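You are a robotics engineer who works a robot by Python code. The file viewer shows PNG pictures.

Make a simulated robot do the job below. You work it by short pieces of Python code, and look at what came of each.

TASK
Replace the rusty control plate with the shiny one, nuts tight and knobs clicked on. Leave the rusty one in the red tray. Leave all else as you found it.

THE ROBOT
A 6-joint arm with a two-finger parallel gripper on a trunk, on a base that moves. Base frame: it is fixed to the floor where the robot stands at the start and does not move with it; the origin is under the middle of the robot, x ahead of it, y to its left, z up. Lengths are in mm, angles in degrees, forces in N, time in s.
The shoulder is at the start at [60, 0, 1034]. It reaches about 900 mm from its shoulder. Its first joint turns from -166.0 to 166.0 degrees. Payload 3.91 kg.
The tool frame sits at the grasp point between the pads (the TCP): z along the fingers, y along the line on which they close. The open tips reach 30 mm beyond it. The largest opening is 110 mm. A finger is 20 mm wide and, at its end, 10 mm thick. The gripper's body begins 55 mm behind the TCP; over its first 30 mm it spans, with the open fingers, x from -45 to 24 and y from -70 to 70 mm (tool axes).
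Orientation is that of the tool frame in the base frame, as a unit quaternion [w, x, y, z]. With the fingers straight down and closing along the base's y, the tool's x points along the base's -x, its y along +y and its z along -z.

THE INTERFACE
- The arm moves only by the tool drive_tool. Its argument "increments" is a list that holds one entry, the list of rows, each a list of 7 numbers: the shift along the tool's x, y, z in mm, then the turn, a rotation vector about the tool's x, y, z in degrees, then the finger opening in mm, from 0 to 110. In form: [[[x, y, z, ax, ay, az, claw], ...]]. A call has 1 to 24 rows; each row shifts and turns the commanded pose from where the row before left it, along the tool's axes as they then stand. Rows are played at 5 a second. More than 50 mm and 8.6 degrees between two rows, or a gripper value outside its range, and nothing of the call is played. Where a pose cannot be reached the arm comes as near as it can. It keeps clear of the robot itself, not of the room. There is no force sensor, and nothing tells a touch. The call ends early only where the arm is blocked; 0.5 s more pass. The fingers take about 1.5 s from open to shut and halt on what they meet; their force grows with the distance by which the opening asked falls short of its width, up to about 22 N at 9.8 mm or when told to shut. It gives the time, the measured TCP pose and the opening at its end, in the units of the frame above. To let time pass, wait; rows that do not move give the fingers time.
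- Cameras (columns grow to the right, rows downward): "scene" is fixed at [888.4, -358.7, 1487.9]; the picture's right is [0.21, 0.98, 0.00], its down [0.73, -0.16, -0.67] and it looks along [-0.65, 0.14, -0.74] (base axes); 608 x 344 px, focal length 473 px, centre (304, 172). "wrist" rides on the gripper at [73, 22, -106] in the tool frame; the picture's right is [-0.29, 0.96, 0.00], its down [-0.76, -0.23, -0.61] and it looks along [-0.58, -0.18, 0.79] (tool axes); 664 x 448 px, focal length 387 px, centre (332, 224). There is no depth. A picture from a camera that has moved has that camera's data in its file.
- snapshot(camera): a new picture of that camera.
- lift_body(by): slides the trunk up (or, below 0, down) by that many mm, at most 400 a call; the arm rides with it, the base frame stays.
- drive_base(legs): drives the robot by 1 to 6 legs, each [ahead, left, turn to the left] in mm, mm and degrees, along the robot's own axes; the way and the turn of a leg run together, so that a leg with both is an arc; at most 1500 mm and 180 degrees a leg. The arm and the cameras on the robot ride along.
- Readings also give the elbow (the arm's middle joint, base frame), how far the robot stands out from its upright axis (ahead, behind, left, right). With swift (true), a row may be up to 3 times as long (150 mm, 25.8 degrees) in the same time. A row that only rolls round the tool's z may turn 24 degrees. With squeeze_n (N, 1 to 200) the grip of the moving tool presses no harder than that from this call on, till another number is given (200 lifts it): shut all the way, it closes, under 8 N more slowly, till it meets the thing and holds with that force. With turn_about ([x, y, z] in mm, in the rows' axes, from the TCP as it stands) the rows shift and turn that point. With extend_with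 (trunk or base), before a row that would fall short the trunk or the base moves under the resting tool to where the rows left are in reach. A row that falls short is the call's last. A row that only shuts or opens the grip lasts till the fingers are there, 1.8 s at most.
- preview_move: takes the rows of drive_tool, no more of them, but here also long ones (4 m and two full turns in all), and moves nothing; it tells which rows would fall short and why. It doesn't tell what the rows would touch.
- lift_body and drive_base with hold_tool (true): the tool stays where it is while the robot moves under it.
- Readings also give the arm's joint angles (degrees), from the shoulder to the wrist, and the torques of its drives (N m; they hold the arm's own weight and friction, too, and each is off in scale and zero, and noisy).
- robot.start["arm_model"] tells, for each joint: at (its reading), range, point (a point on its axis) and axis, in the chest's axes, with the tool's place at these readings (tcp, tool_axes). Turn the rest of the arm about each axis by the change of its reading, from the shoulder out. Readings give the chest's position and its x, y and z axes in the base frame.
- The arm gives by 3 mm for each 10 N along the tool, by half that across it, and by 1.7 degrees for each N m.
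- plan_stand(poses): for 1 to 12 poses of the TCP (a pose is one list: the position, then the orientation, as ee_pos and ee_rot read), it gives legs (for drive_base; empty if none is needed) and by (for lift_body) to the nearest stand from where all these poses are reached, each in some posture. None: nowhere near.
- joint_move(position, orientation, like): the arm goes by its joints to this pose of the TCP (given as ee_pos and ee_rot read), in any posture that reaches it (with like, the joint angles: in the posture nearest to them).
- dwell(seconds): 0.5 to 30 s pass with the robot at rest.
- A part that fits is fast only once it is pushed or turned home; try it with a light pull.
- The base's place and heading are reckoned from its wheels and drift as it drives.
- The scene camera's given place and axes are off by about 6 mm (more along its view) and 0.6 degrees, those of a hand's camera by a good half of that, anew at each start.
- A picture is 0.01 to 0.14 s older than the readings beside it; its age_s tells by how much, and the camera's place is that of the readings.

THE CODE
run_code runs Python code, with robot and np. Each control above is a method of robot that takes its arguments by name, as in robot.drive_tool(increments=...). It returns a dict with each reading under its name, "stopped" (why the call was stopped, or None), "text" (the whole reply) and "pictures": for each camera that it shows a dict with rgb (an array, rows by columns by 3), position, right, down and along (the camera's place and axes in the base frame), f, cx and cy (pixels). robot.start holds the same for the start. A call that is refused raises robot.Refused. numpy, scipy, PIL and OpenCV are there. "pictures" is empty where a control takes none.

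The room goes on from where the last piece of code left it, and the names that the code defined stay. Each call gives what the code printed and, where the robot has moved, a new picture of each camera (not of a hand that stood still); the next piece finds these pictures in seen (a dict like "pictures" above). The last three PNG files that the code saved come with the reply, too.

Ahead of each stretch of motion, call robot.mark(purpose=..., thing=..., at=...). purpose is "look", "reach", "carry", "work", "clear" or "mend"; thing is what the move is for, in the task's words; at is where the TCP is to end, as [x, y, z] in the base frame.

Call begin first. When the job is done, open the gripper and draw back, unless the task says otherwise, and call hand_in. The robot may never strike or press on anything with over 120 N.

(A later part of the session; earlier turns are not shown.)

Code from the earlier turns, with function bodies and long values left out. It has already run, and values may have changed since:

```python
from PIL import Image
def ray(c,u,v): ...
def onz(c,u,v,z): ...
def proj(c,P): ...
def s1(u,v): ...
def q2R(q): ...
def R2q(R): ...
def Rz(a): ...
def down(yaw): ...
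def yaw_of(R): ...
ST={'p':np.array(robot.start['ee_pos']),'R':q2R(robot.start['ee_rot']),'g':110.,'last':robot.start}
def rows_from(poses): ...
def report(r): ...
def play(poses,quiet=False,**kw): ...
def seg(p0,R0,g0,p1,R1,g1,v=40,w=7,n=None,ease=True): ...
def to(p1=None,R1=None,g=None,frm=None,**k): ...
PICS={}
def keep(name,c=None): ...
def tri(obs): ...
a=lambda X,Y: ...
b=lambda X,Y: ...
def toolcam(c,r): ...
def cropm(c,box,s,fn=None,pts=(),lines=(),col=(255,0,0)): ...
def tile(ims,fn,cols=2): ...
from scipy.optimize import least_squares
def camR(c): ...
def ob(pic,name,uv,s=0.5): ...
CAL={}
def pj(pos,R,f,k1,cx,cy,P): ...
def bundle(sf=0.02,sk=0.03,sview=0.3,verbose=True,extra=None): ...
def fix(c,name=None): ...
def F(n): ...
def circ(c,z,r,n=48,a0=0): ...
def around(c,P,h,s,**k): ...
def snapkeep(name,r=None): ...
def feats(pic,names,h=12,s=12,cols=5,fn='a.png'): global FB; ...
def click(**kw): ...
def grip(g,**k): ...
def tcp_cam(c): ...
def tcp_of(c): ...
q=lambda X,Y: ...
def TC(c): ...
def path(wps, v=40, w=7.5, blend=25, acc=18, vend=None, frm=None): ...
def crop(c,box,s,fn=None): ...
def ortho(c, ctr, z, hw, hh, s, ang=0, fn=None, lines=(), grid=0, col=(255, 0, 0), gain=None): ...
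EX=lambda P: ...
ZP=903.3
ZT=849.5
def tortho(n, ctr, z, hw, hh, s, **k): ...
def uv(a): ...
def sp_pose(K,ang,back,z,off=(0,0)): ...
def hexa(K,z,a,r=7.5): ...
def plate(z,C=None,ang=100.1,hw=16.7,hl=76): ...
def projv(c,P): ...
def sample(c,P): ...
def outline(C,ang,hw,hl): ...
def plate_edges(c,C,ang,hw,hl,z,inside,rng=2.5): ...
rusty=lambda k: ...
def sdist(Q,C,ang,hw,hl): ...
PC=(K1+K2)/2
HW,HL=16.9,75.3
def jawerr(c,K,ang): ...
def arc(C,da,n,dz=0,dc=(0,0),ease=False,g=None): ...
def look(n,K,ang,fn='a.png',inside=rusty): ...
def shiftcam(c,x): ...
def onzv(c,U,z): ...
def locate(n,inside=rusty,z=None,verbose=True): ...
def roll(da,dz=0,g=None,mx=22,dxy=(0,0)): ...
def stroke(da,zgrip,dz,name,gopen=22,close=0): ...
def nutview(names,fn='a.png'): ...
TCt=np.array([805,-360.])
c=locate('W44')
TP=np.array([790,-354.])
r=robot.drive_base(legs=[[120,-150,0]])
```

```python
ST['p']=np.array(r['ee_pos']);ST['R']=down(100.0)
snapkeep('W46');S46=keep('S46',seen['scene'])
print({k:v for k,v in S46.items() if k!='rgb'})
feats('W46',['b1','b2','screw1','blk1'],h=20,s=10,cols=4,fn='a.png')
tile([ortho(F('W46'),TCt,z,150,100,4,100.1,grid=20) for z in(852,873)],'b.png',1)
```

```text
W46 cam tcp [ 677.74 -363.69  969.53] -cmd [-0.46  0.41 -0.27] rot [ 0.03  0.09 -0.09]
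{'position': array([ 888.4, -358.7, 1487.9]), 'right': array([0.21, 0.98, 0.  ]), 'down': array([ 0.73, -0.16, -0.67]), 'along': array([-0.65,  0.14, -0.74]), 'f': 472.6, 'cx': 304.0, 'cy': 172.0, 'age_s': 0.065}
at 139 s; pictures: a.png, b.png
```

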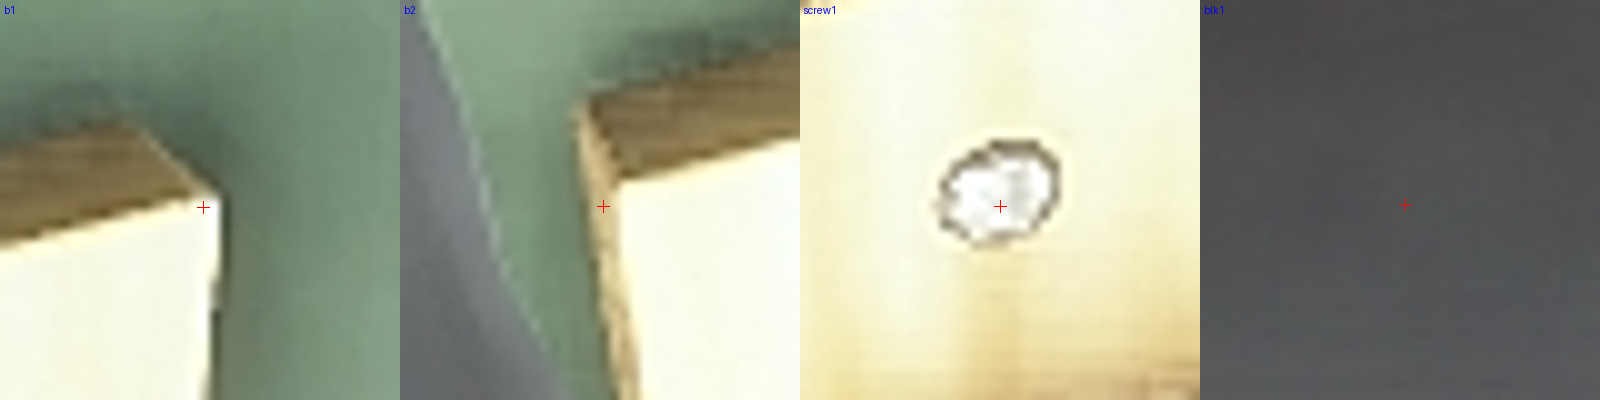

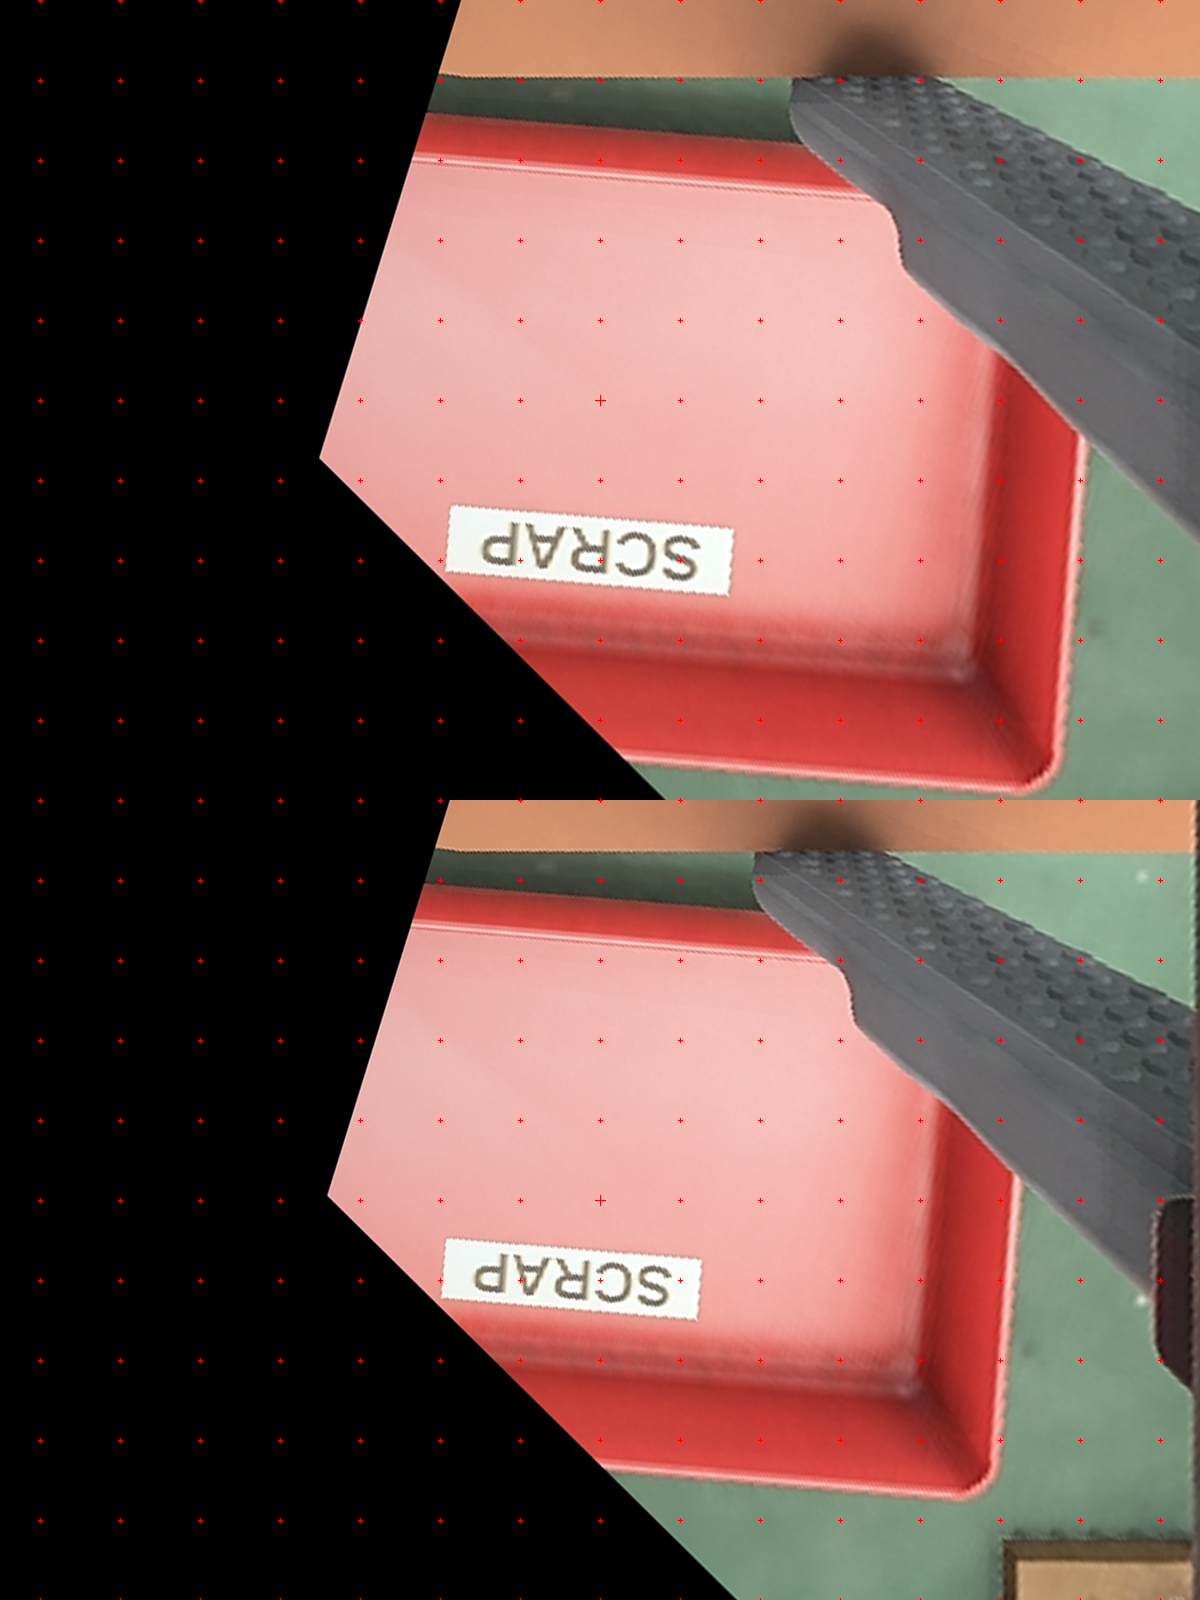

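```python
TP=np.array([794,-361.])
ps=path([([*TP,950],down(96),None),([*TP,882.5],down(96),None)],blend=25,v=40,acc=16,vend=4)
print(len(ps),robot.preview_move(increments=[rows_from(ps)])['text'][:400])
```

```text
11 every row is in reach
at 139 s; pictures: scene, wrist
```

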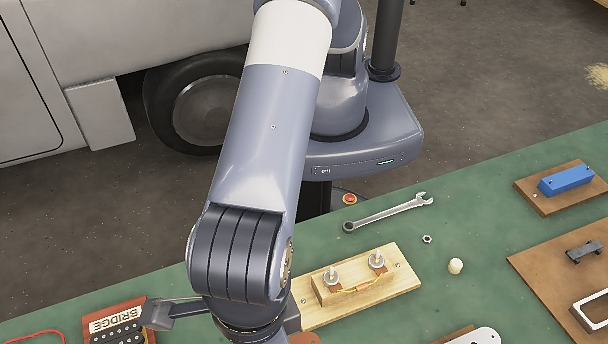

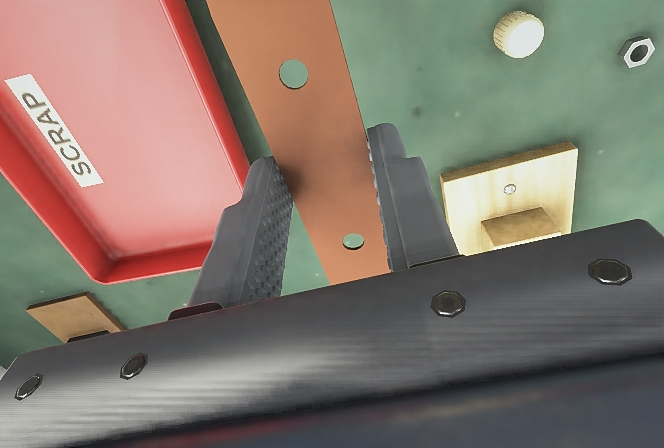

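```python
r=play(ps);snapkeep('W47')
```

```text
t 141.4 pos [ 792.7 -363.4  883.5] err [-1.3 -2.4  1. ] rerr [-0.25  0.07 -0.09] yaw 95.9 w 33.2 stop None
   q [18.8, 68.0, 0.0, 35.6, -0.1, 76.3, -114.9] tau [-0.47, -20.81, -0.37, -6.16, -0.09, -0.07, -0.02]
W47 cam tcp [ 793.41 -361.92  883.78] -cmd [-0.59 -0.92  1.28] rot [-0.14 -0.   -0.06]
at 141 s; pictures: scene, wrist
```

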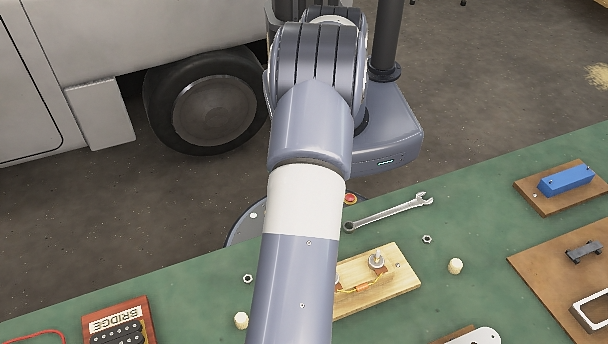

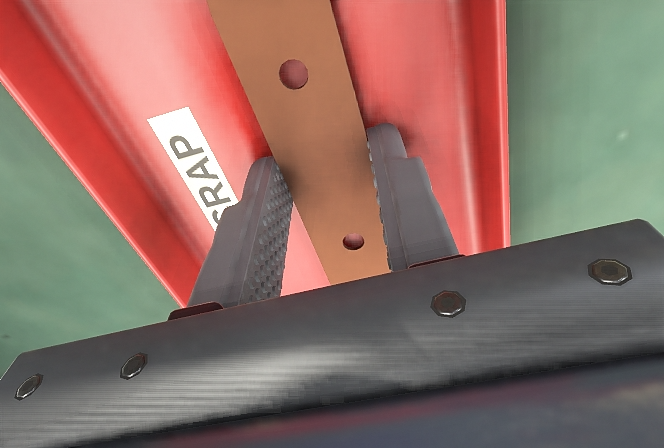

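```python
tile([crop(PICS['W46'],(0,60,50,100),14),crop(PICS['W47'],(140,95,200,135),14)],'a.png')
print(tri([(F('W46'),30.3,73.6),(F('W47'),187.8,106.2)]),tri([(F('W46'),4.2,81.2),(F('W47'),147.7,120.5)]))
```

```text
(array([ 837.11, -392.64,  852.36]), [[-0.1, -0.9], [0.0, 1.4]]) (array([ 852.72, -390.85,  853.42]), [[0.0, -0.9], [-0.1, 1.4]])
at 141 s; pictures: a.png
```

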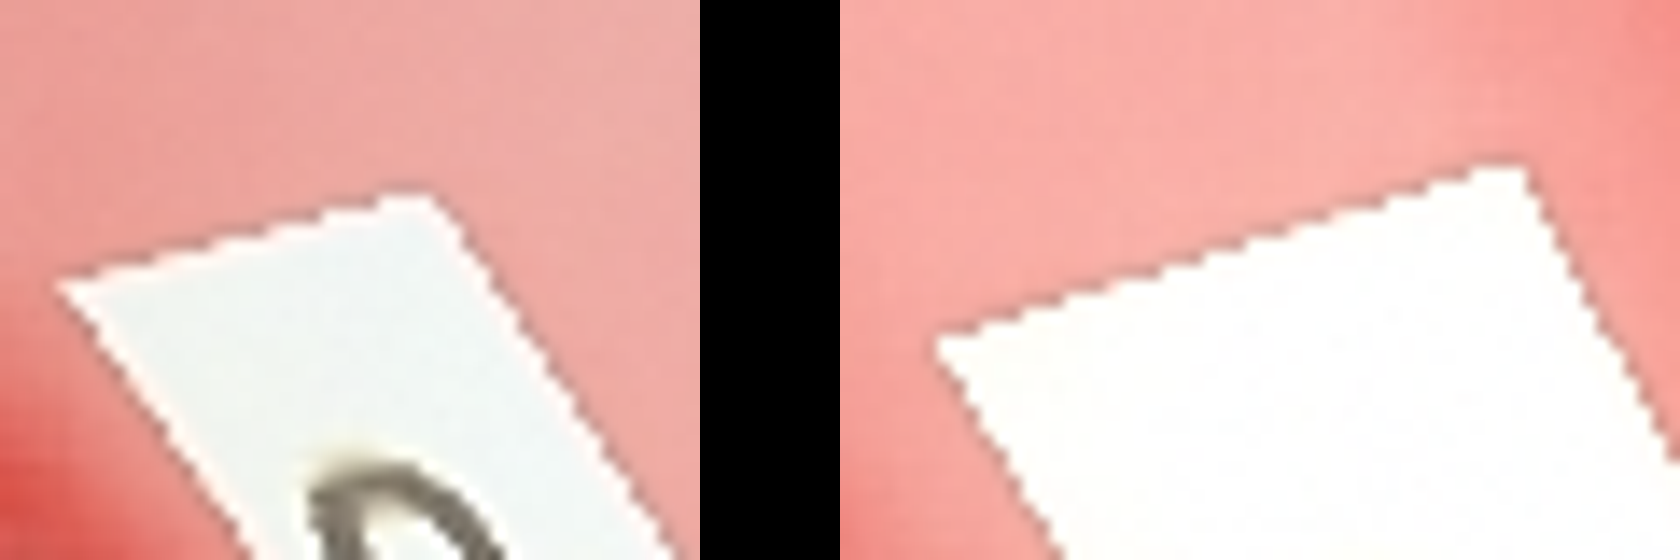

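```python
robot.mark(purpose='clear',thing='rusty plate',at=[*TP,940])
r=play([(ST['p'],ST['R'],44)],quiet=True);snapkeep('W48')
SC=(CAL['P']['sh1']+CAL['P']['sh2'])/2;print(SC)
robot.mark(purpose='reach',thing='shiny plate',at=[SC[0],SC[1],897])
ps=path([([*TP,950],None,46),([SC[0]+0.5,SC[1]+1,945],down(100.15),46),([SC[0]+0.5,SC[1]+1,916],down(100.15),46)],blend=[28,15],v=45,acc=18,vend=8)
print(len(ps));r=play(ps);snapkeep('W49')
c=F('W49')
ortho(c,SC,SC[2],85,35,10,100.1,fn='a.png',lines=[plate(0,SC[:2],100.1,HW,HL),circ(SC[:2]+36*uv(100.1),0,4.6),circ(SC[:2]-36*uv(100.1),0,4.6)])
Image.fromarray(PICS['W48']['rgb']).save('b.png')
```

```text
W48 cam tcp [ 793.79 -361.76  883.78] -cmd [-0.21 -0.76  1.28] rot [-0.07  0.06 -0.07]
[ 692.74 -116.59  871.64]
12
t 144.7 pos [ 693.6 -115.8  915.1] err [ 0.36 -0.21 -0.9 ] rerr [ 0.18 -0.15 -0.49] yaw 99.7 w 46.3 stop None
   q [-4.0, 44.7, 0.0, 75.0, 0.1, 60.2, -96.0] tau [-0.31, -18.26, -0.48, -5.82, 0.05, -0.11, -0.09]
W49 cam tcp [ 693.62 -115.35  914.29] -cmd [ 0.38  0.24 -1.71] rot [ 0.16 -0.04 -0.43]
at 145 s; pictures: scene, wrist, a.png, b.png
```

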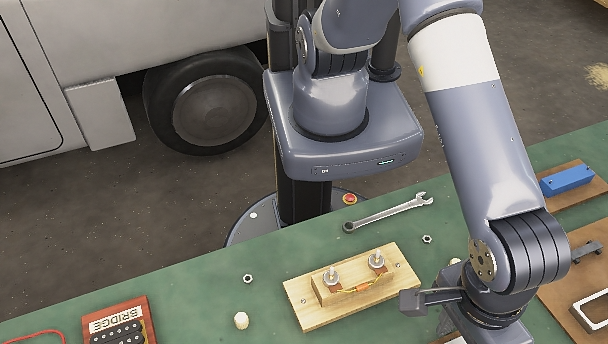

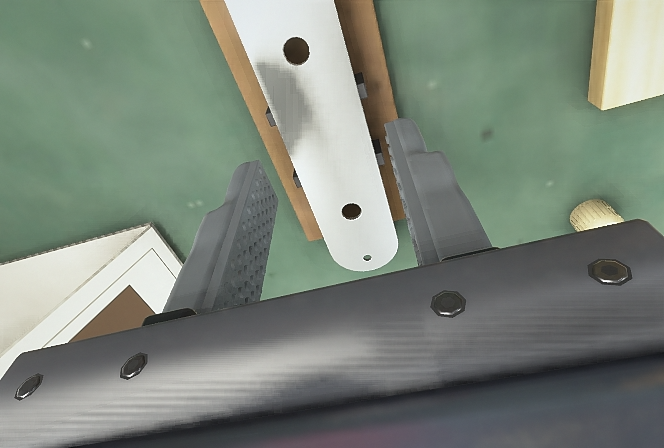

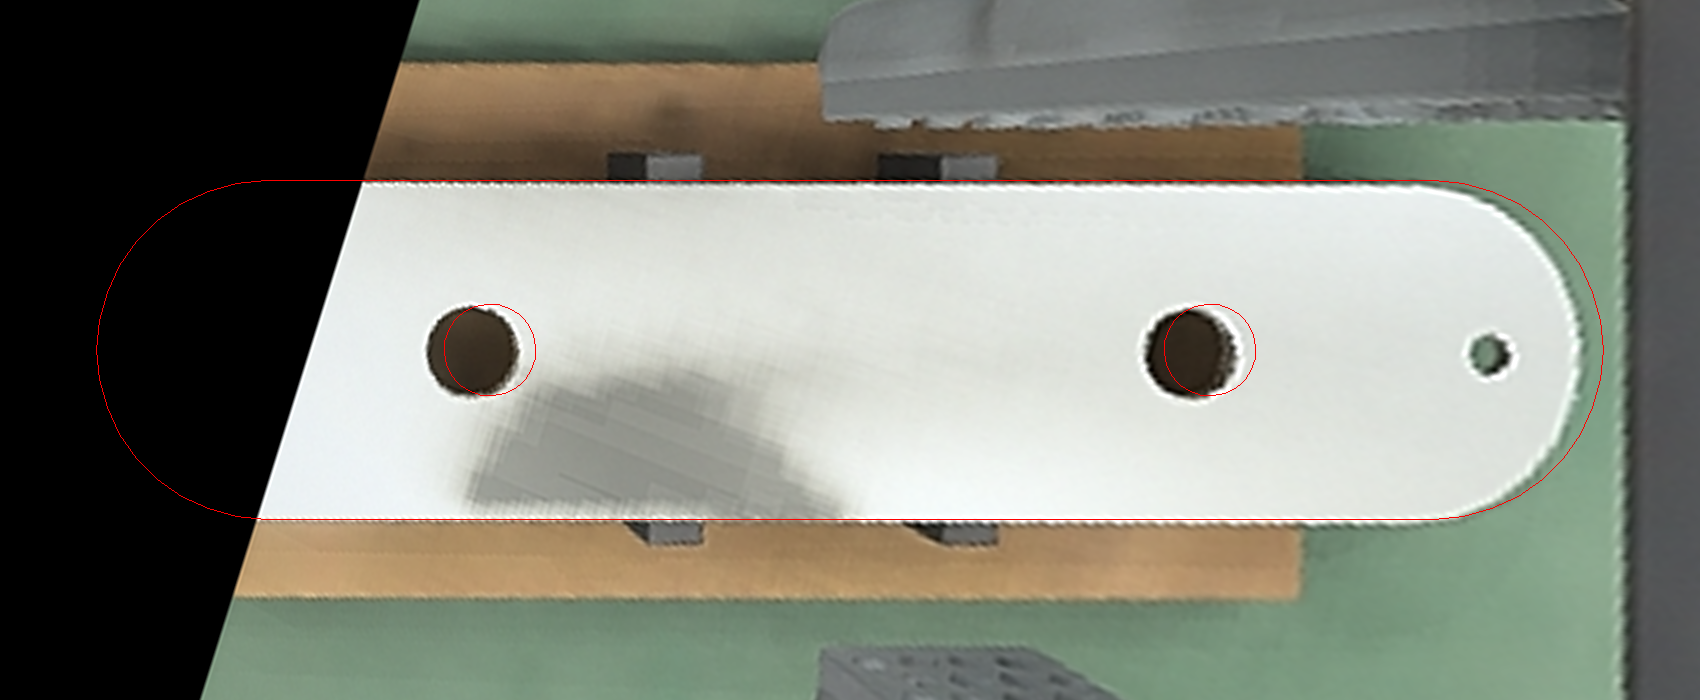

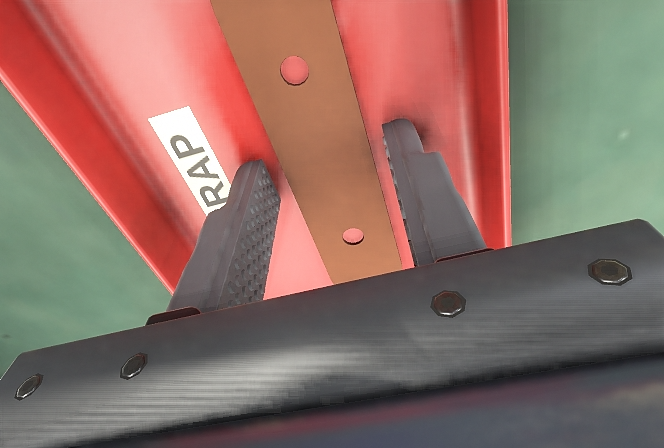

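```python
shiny=lambda k:k.min()>150 and k.max()-k.min()<25
def locate(n,inside=rusty,z=None,verbose=True,C=None,ang=100.1,sp=0.8,sr=0.08,init=None):
    z=z or ZP;C=PC if C is None else C;c=F(n);x0=np.zeros(6)
    if init is not None: x0[:3]=init
    c0=shiftcam(c,x0);E=plate_edges(c0,C,ang,HW,HL,z,inside);U=projv(c0,np.c_[E[:,:2],np.full(len(E),z)])
    def f(x):
        e=sdist(onzv(shiftcam(c,x),U,z)[:,:2],C,ang,HW,HL)/0.2
        e=np.sign(e)*np.sqrt(2*(np.sqrt(1+e*e)-1))*np.sqrt(min(1,40/len(e)))
        return np.r_[e,(x[:3]-x0[:3])/[sp,sp,0.8],x[3:6]/[0.08,0.08,sr]]
    s=least_squares(f,x0);d=shiftcam(c,s.x)
    if verbose: print(n,'edges',len(E),'shift',s.x,'res %.2f'%np.median(np.abs(s.fun)),'tcp',d['tp'],'-cmd',d['tp']-PICS[n]['cmd'][0] if 'cmd' in PICS[n] else '','yaw %.2f'%yaw_of(d['tR']))
    return d
c=locate('W49',shiny,SC[2],C=SC[:2],sp=2,sr=0.4,init=[-0.5,1.8,0])
dd=np.r_[SC[:2],SC[2]+25.4]-c['tp'];print(dd)
r=play(to(ST['p']+dd,Rz(100.1-yaw_of(c['tR']))*ST['R'],44,v=10));snapkeep('W50')
c=locate('W50',shiny,SC[2],C=SC[:2],sp=2,sr=0.4,init=[-0.5,1.5,0])
ortho(c,SC,SC[2],85,35,10,100.1,fn='a.png',lines=[plate(0,SC[:2],100.1,HW,HL),circ(SC[:2]+36*uv(100.1),0,4.6),circ(SC[:2]-36*uv(100.1),0,4.6)])
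```

```text
W49 edges 140 shift [-0.7   2.02  0.3  -0.   -0.    0.2 ] res 0.20 tcp [ 692.92 -113.32  914.59] -cmd [-0.32  2.26 -1.41] yaw 99.92
[ -0.18  -3.26 -17.54]
t 145.6 pos [ 693.1 -119.2  898.2] err [ 0.04 -0.35 -0.26] rerr [ 0.07  0.09 -0.51] yaw 99.8 w 43.9 stop None
   q [-3.7, 46.3, 0.0, 75.6, 0.1, 58.1, -96.6] tau [-0.59, -18.38, -0.71, -5.31, -0.03, -0.1, -0.11]
W50 cam tcp [ 693.25 -118.35  898.14] -cmd [ 0.19  0.5  -0.32] rot [ 0.07  0.07 -0.39]
W50 edges 105 shift [-0.45  1.51 -0.35 -0.01  0.    0.28] res 0.21 tcp [ 692.8  -116.84  897.79] -cmd [-0.26  2.01 -0.67] yaw 100.22
at 146 s; pictures: scene, wrist, a.png
```

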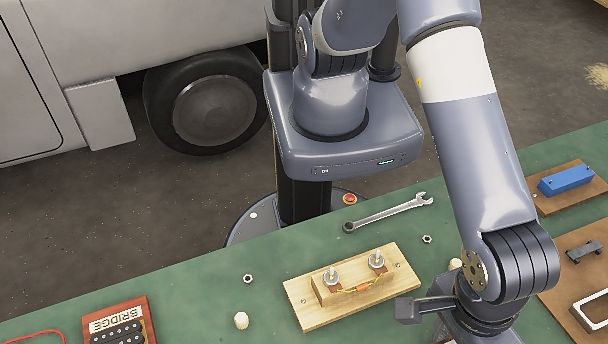

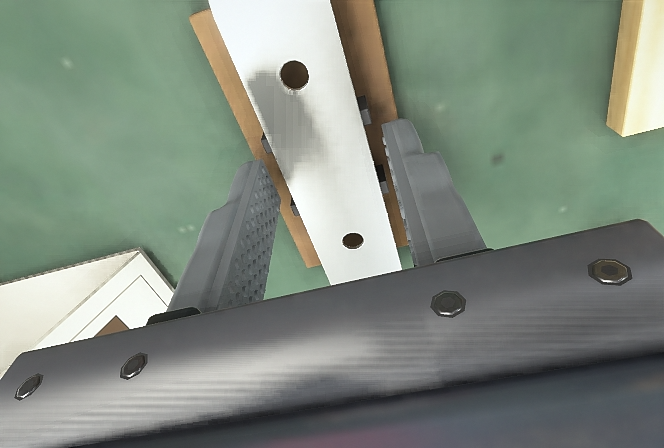

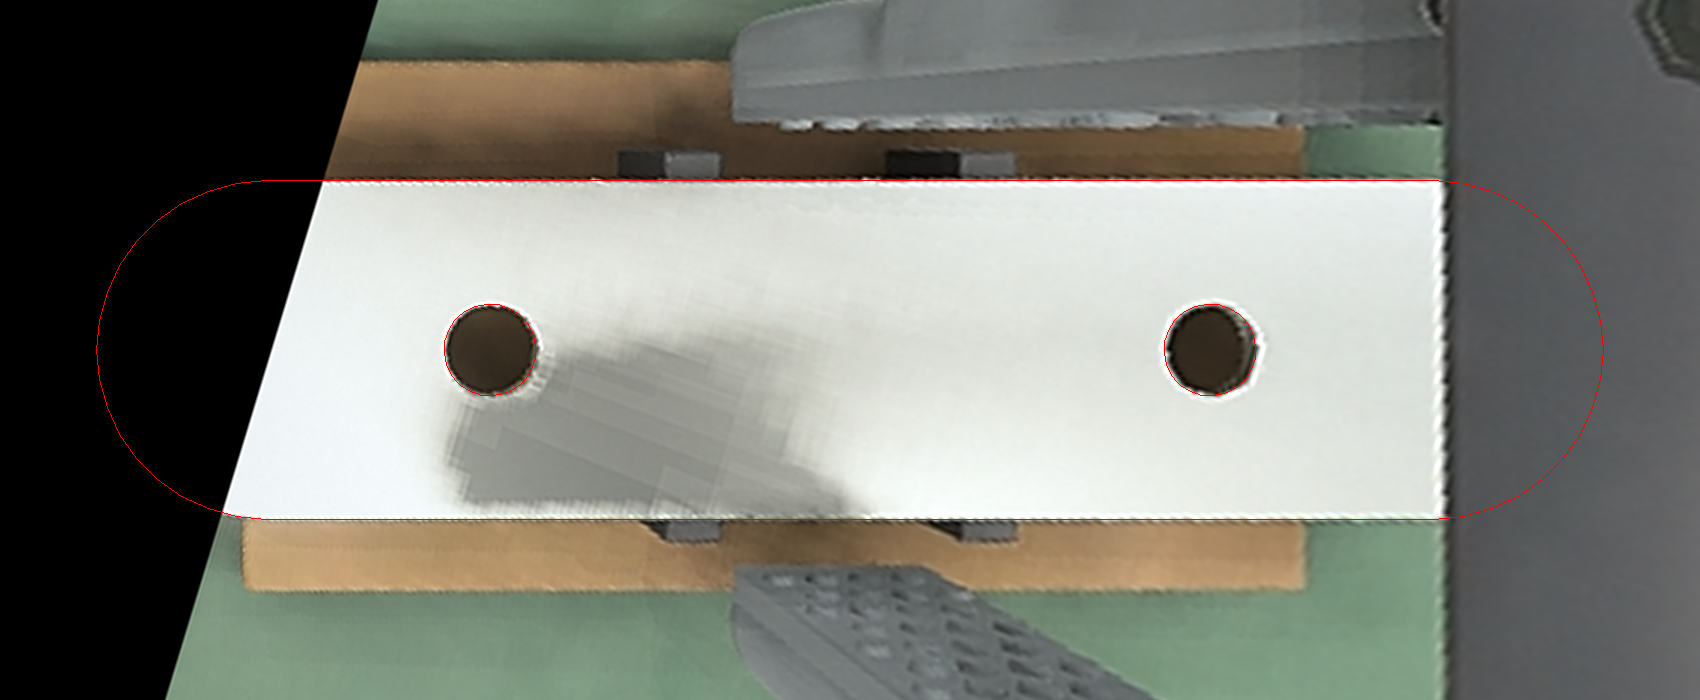

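```python
E1=c['tp']-ST['p']
r=grip(0);snapkeep('W51');assert 32<r['width']<35
robot.mark(purpose='carry',thing='shiny plate',at=[*PC,929])
tg=np.r_[PC,958]-E1
ps=path([([ST['p'][0],ST['p'][1],968],None,None),([tg[0],tg[1],972],None,None),(tg,None,None)],blend=[30,7],v=40,acc=12,vend=5)
print(len(ps));r=play(ps);snapkeep('W52')
tile([crop(PICS[n],(250,30,400,270),4) for n in('W45','W51','W52')],'a.png',3)
```

```text
t 146.4 pos [ 694.  -118.3  897.6] err [ 0.94  0.55 -0.86] rerr [ 0.06  0.25 -0.35] yaw 100.0 w 33.3 stop None
   q [-3.7, 46.5, 0.0, 75.4, 0.1, 58.3, -96.6] tau [-1.18, -18.31, -0.08, -5.98, -0.05, -0.12, -0.09]
W51 cam tcp [ 693.9  -117.97  896.83] -cmd [ 0.85  0.88 -1.62] rot [ 0.07  0.29 -0.28]
12
t 149.2 pos [ 557.5 -213.   958.7] err [-0.12  0.98  0.03] rerr [ 0.06  0.25 -0.51] yaw 99.8 w 33.3 stop None
   q [9.3, 24.0, 0.0, 100.2, 0.0, 55.9, -109.5] tau [-1.07, -12.22, -0.49, -5.61, -0.12, -0.12, -0.03]
W52 cam tcp [ 558.18 -213.05  959.09] -cmd [0.57 0.93 0.43] rot [ 0.03  0.2  -0.42]
at 149 s; pictures: scene, wrist, a.png
```

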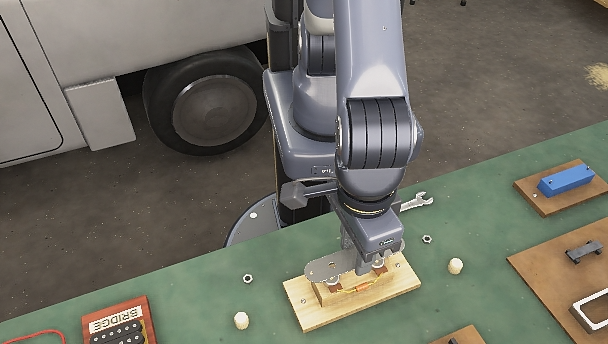

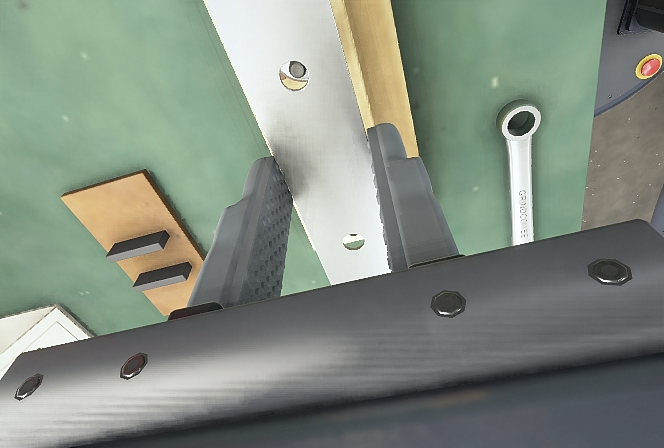

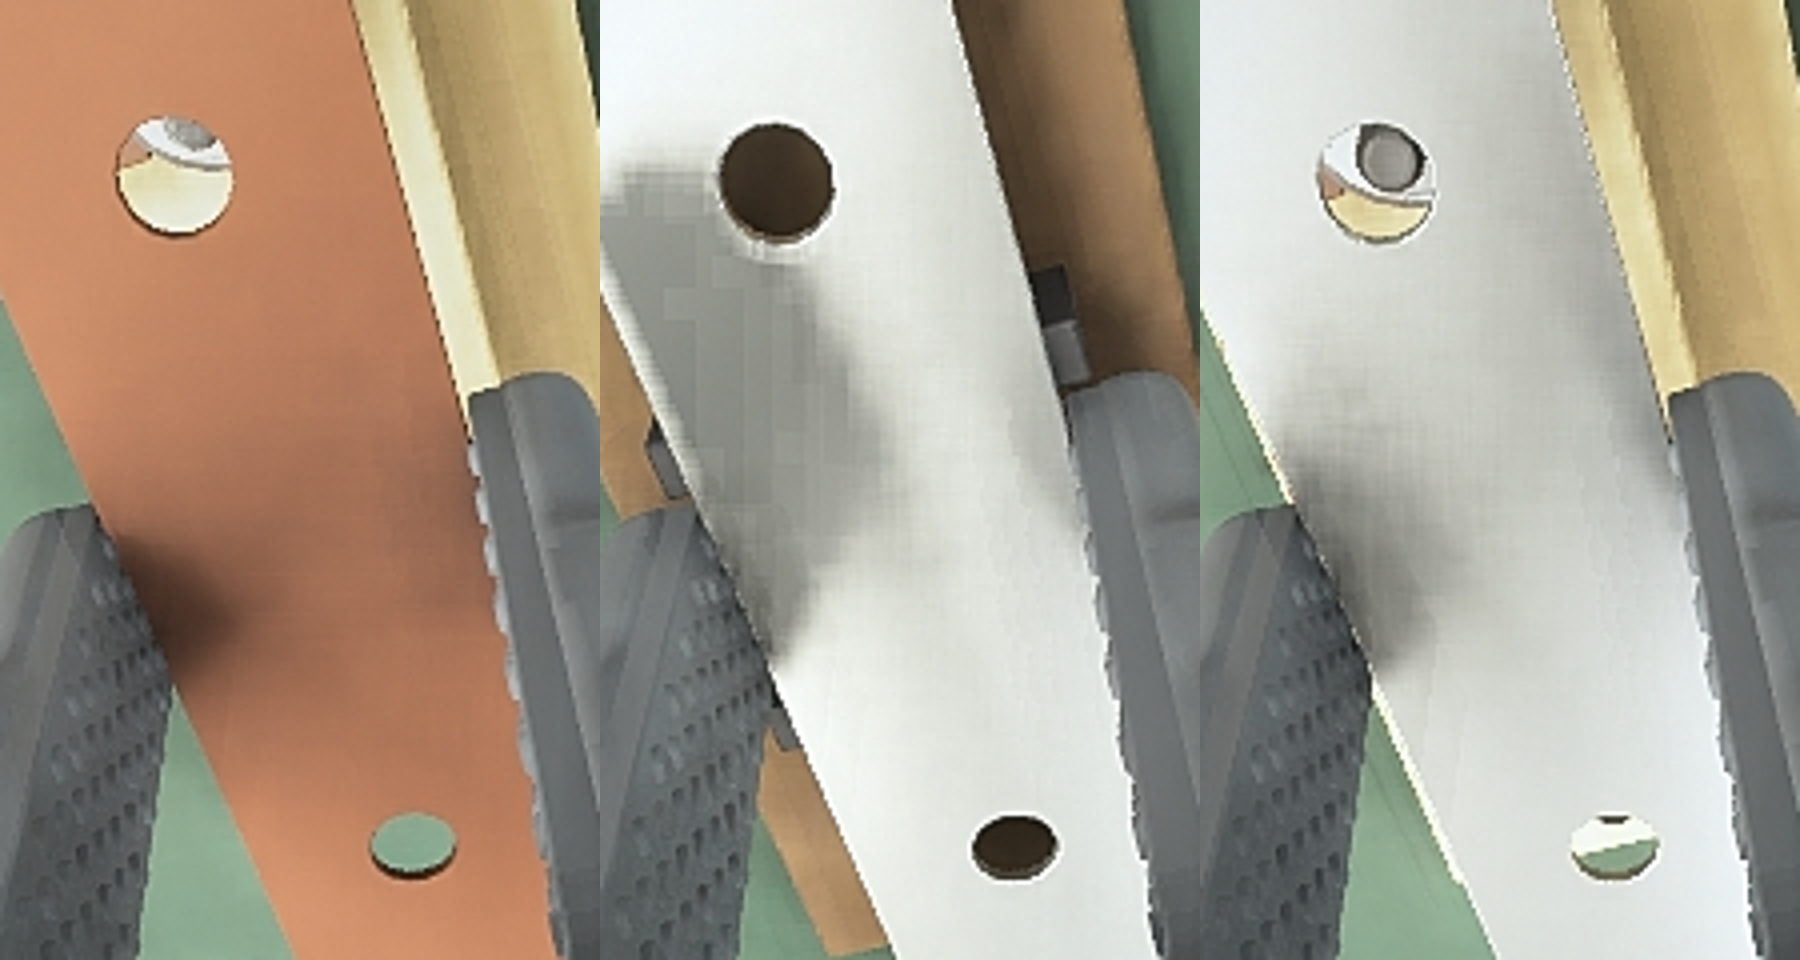

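```python
T=TC(PICS['W52'])
print('hole1',onz(T,294.25,75.5,25.5),'hole2',onz(T,353.5,241.7,25.5))
print('rusty',onz(T,293.6,74.2,25.5),onz(T,353.3,241.5,25.5))
for z in(31.5,32.5,33.5): print('shaft',onz(T,297.75,70.25,z))
c=F('W42');print(tri([(locate('W42',verbose=False),289.3,78.5),(locate('W37',verbose=False),324.3,168.5),(locate('W25',verbose=False),84.5,166.5)]))
tile([tortho('W52',(36,0),32.5,10,10,30,grid=2),tortho('W52',(-36,0),32.5,10,10,30,grid=2),tortho('W52',(36,0),25.5,10,10,30,grid=2),tortho('W52',(-36,0),25.5,10,10,30,grid=2)],'a.png')
feats('W52',['sp2','blk1'],h=16,s=12,cols=4,fn='b.png')
```

```text
hole1 [35.87  0.02 25.5 ] hole2 [-36.18   0.11  25.5 ]
rusty [36.3  -0.03 25.5 ] [-36.05   0.06  25.5 ]
shaft [35.58  0.68 31.5 ]
shaft [35.33  0.52 32.5 ]
shaft [35.09  0.36 33.5 ]
(array([ 563.59, -247.32,  925.25]), [[1.1, -0.4], [-0.1, -0.0], [0.7, 1.0]])
at 149 s; pictures: a.png, b.png
```

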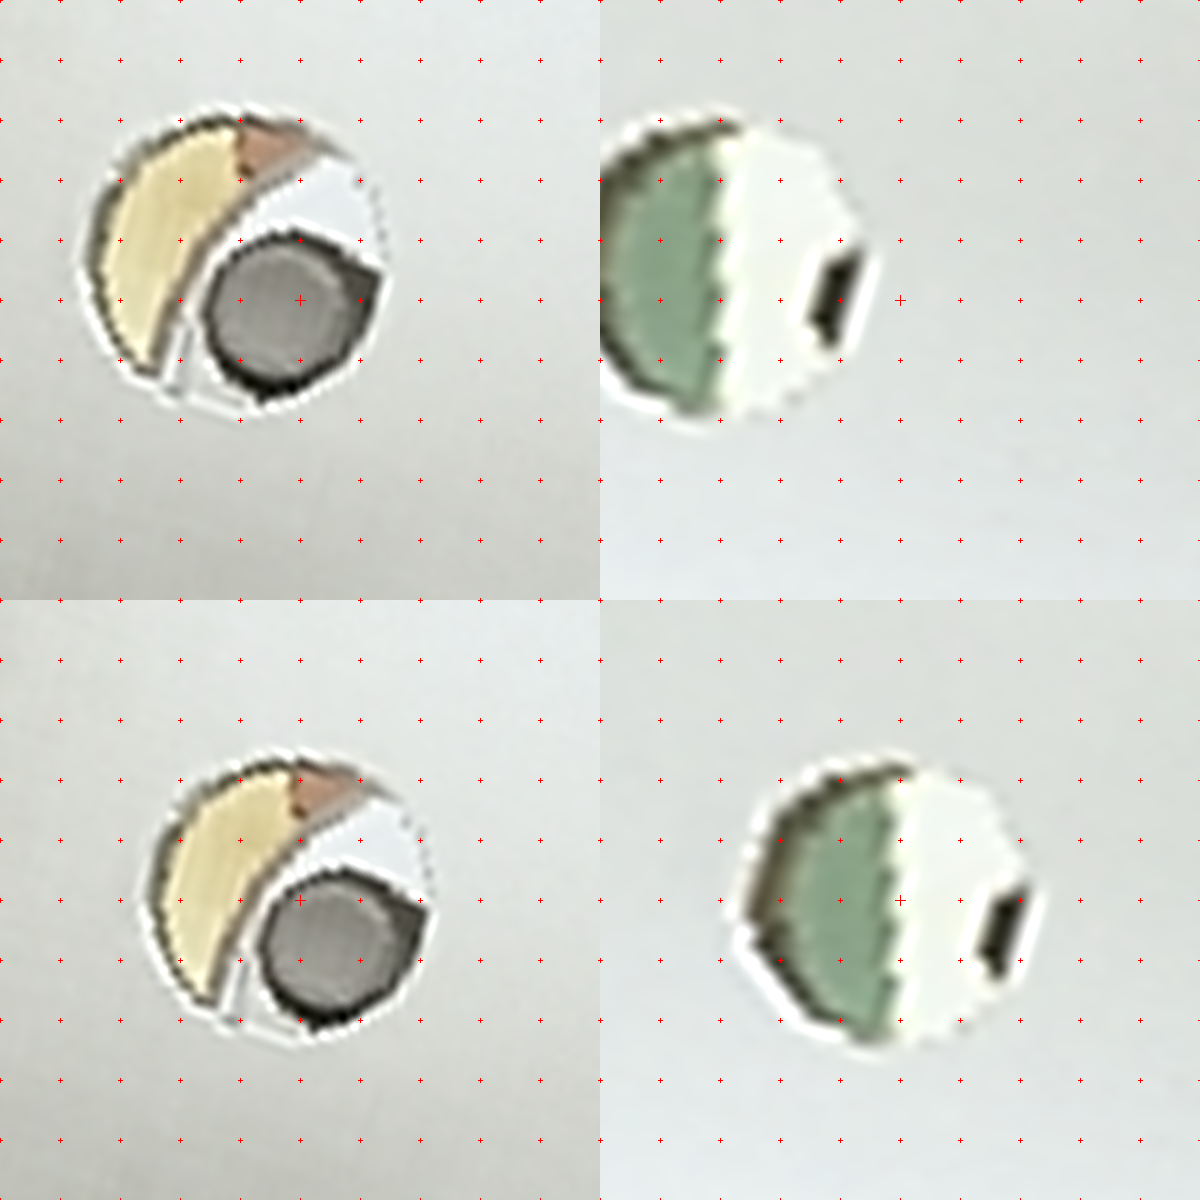

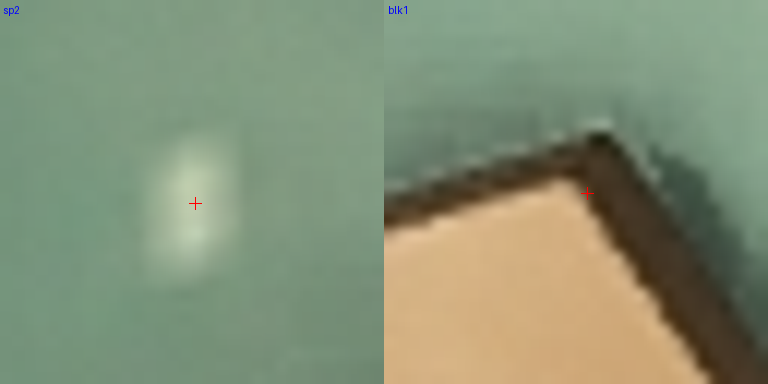

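```python
robot.mark(purpose='work',thing='shiny plate',at=[*PC,928.8])
pm=ST['p']+ST['R'].apply([-0.65,0.35,2])
r=play([(pm,ST['R'],0)]+to(pm+[0,0,-17.5],n=5,frm=(pm,ST['R'],0)));snapkeep('W53')
zb=ST['p'][2]-909.3
tile([tortho('W53',(36,0),zb,10,10,30,grid=2),tortho('W53',(-36,0),zb,10,10,30,grid=2),tortho('W53',(36,0),25.5,10,10,30,grid=2),tortho('W53',(-36,0),25.5,10,10,30,grid=2)],'a.png')
```

```text
t 150.7 pos [ 556.6 -213.6  939. ] err [-0.55 -0.19 -0.17] rerr [ 0.06  0.25 -0.35] yaw 100.0 w 33.3 stop None
   q [9.4, 26.1, 0.0, 101.4, 0.0, 52.6, -109.6] tau [-0.73, -12.28, -0.5, -5.7, -0.09, -0.05, 0.0]
W53 cam tcp [ 556.87 -213.2   939.23] -cmd [-0.29  0.21  0.06] rot [ 0.06  0.23 -0.33]
at 151 s; pictures: scene, wrist, a.png
```

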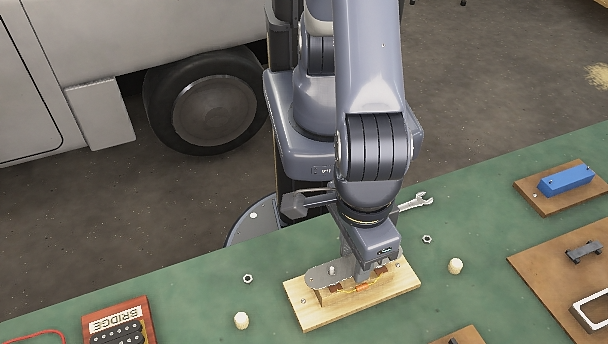

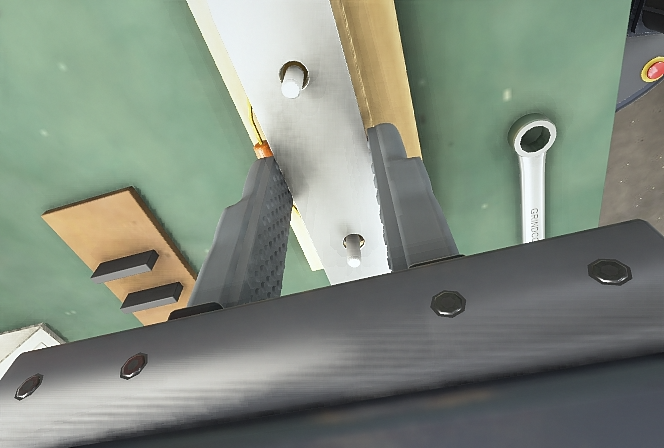

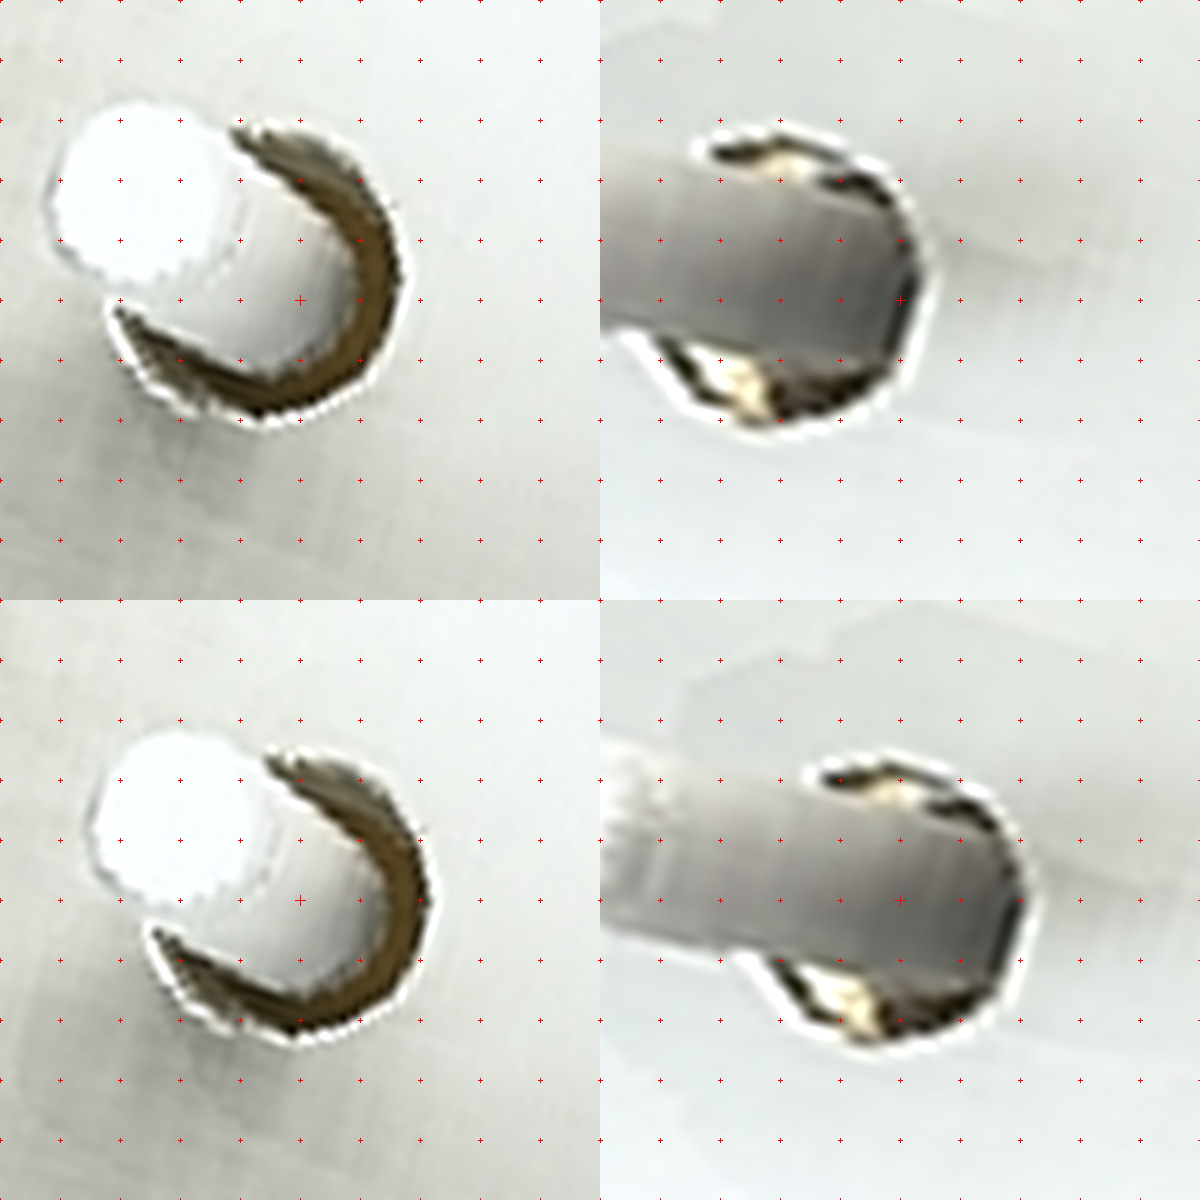

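```python
pm=ST['p']+ST['R'].apply([-0.45,-0.3,0.5])
r=play([(pm,ST['R'],0)]+to([pm[0],pm[1],927.9],n=5,frm=(pm,ST['R'],0)));snapkeep('W54')
tile([crop(PICS[n],(250,30,400,290),4) for n in('W44','W54')],'a.png',3)
```

```text
t 152.1 pos [ 558.4 -211.3  929.3] err [1.03 1.61 1.4 ] rerr [ 0.06  0.25 -0.51] yaw 99.8 w 33.3 stop None
   q [9.1, 27.4, 0.0, 102.0, 0.0, 50.9, -109.4] tau [-0.62, -12.34, -0.45, -4.81, 0.19, -0.12, -0.07]
W54 cam tcp [ 557.86 -211.61  929.25] -cmd [0.49 1.3  1.35] rot [ 0.    0.23 -0.4 ]
at 152 s; pictures: scene, wrist, a.png
```

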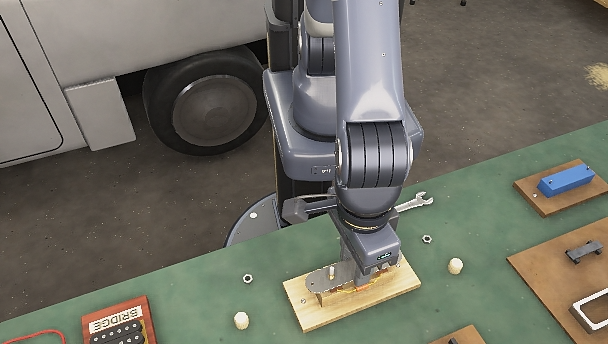

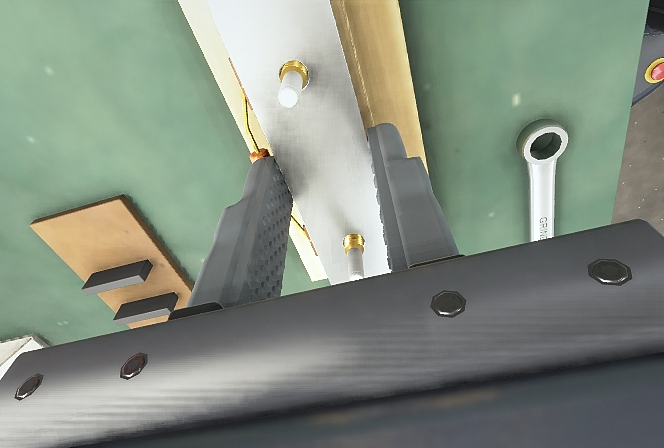

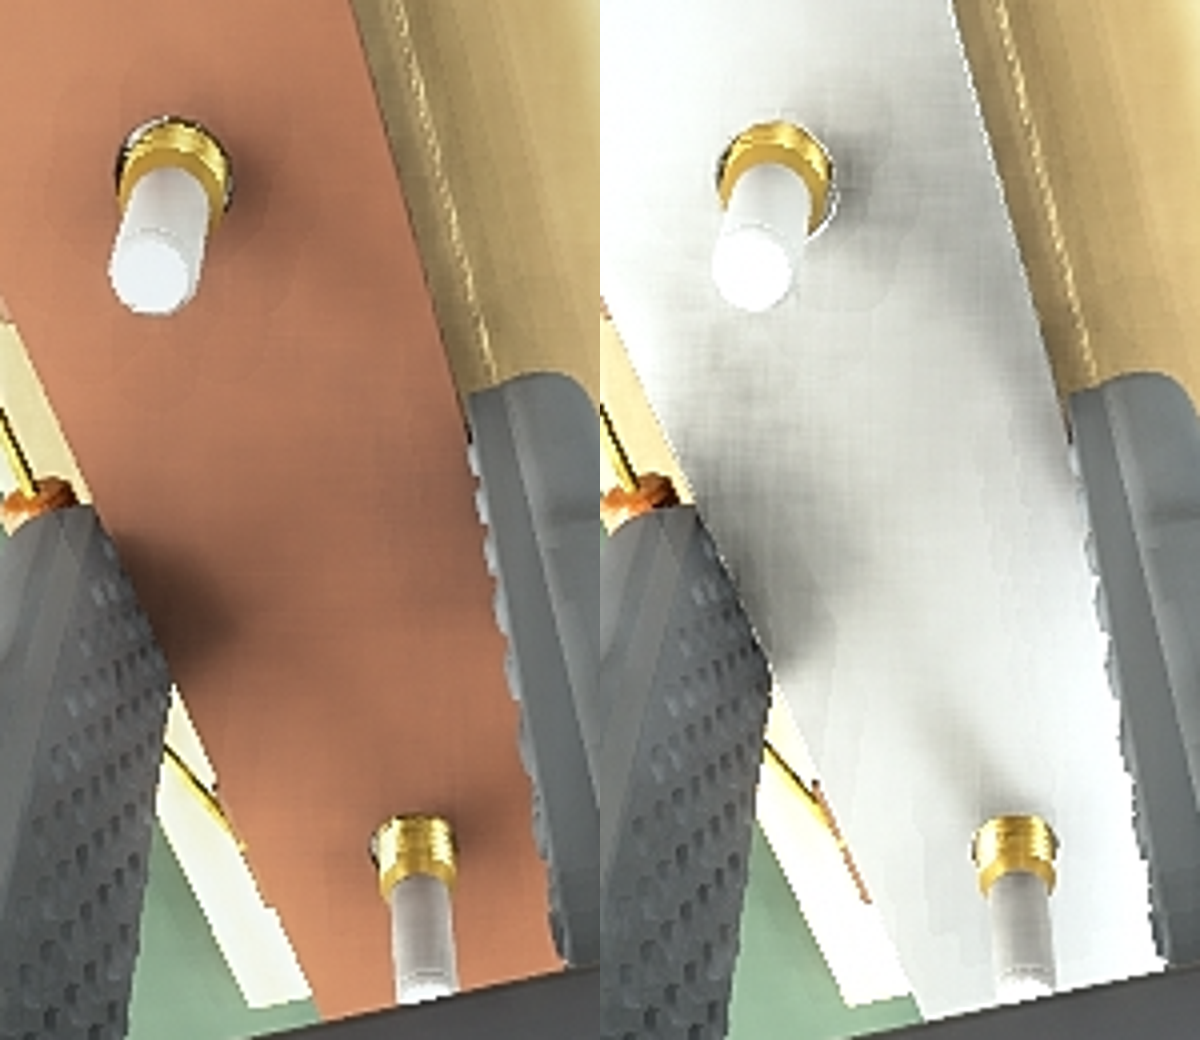

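```python
robot.mark(purpose='clear',thing='shiny plate',at=[*PC,968])
r=play([(ST['p'],ST['R'],44)],quiet=True);snapkeep('W55')
E1=np.array([0.2,1.2,0.3])
NA_t=np.array([513.55,-362.35])
robot.mark(purpose='reach',thing='first nut',at=[*NA_t,880])
ps=path([([ST['p'][0],ST['p'][1],975],None,44),([*(NA_t-E1[:2]),970],down(76),24),([*(NA_t-E1[:2]),896],down(70.3),24)],blend=[12,30],v=45,acc=16,vend=8)
print(len(ps));r=play(ps);snapkeep('W56')
def nutfit(n,z,fn='a.png',ctr=(0,0)):
    return tortho(n,ctr,z,14,14,25,grid=2,fn=fn,lines=[hexa((0,0),0,0)])
zt=(r['ee_pos'][2]+tcp_cam(PICS['W56'])[0][2])/2-(ZT+5.5);print(zt)
tile([nutfit('W56',zt,None),nutfit('W41',25.7,None),nutfit('W36',24.8,None)],'a.png',3)
```

```text
W55 cam tcp [ 557.93 -212.3   928.35] -cmd [0.56 0.61 0.45] rot [ 0.08  0.32 -0.22]
10
t 155.2 pos [ 513.4 -363.9  896.6] err [ 0.05 -0.35  0.6 ] rerr [-0.07  0.09 -0.09] yaw 70.2 w 24.1 stop None
   q [32.4, 32.9, 0.0, 100.8, -0.2, 46.4, -102.6] tau [-0.69, -13.76, -0.52, -4.41, -0.07, -0.08, -0.08]
W56 cam tcp [ 513.63 -363.46  896.47] -cmd [0.28 0.09 0.47] rot [-0.07  0.16 -0.07]
41.46595547747404
at 155 s; pictures: scene, wrist
```

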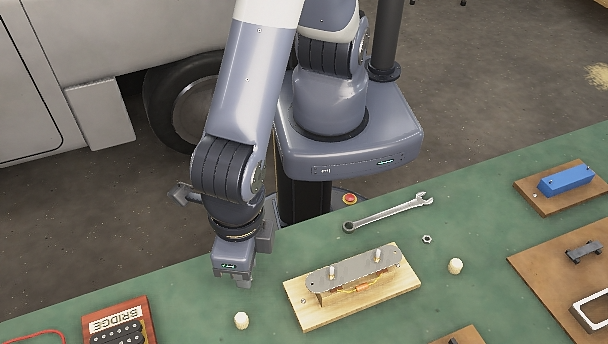

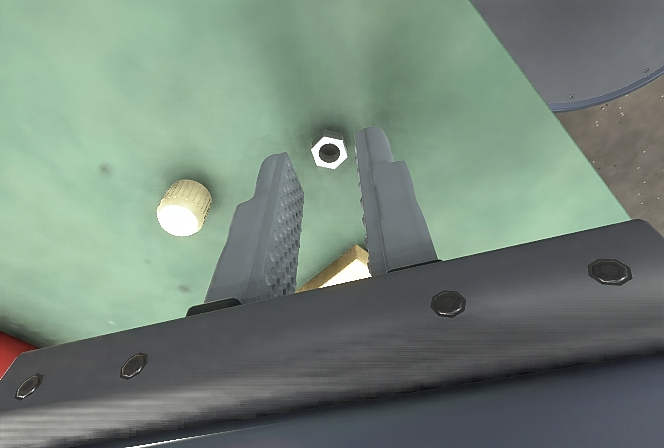

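```python
def nutfit(n,z,fn='a.png',ctr=(0,0)):
    return tortho(n,ctr,z,12,12,25,grid=2,fn=fn,lines=[hexa((0,0),0,0)])
tile([nutfit('W56',zt,None),nutfit('W41',25.7,None),nutfit('W36',24.8,None)],'a.png',3)
```

```text
at 155 s; pictures: a.png
```

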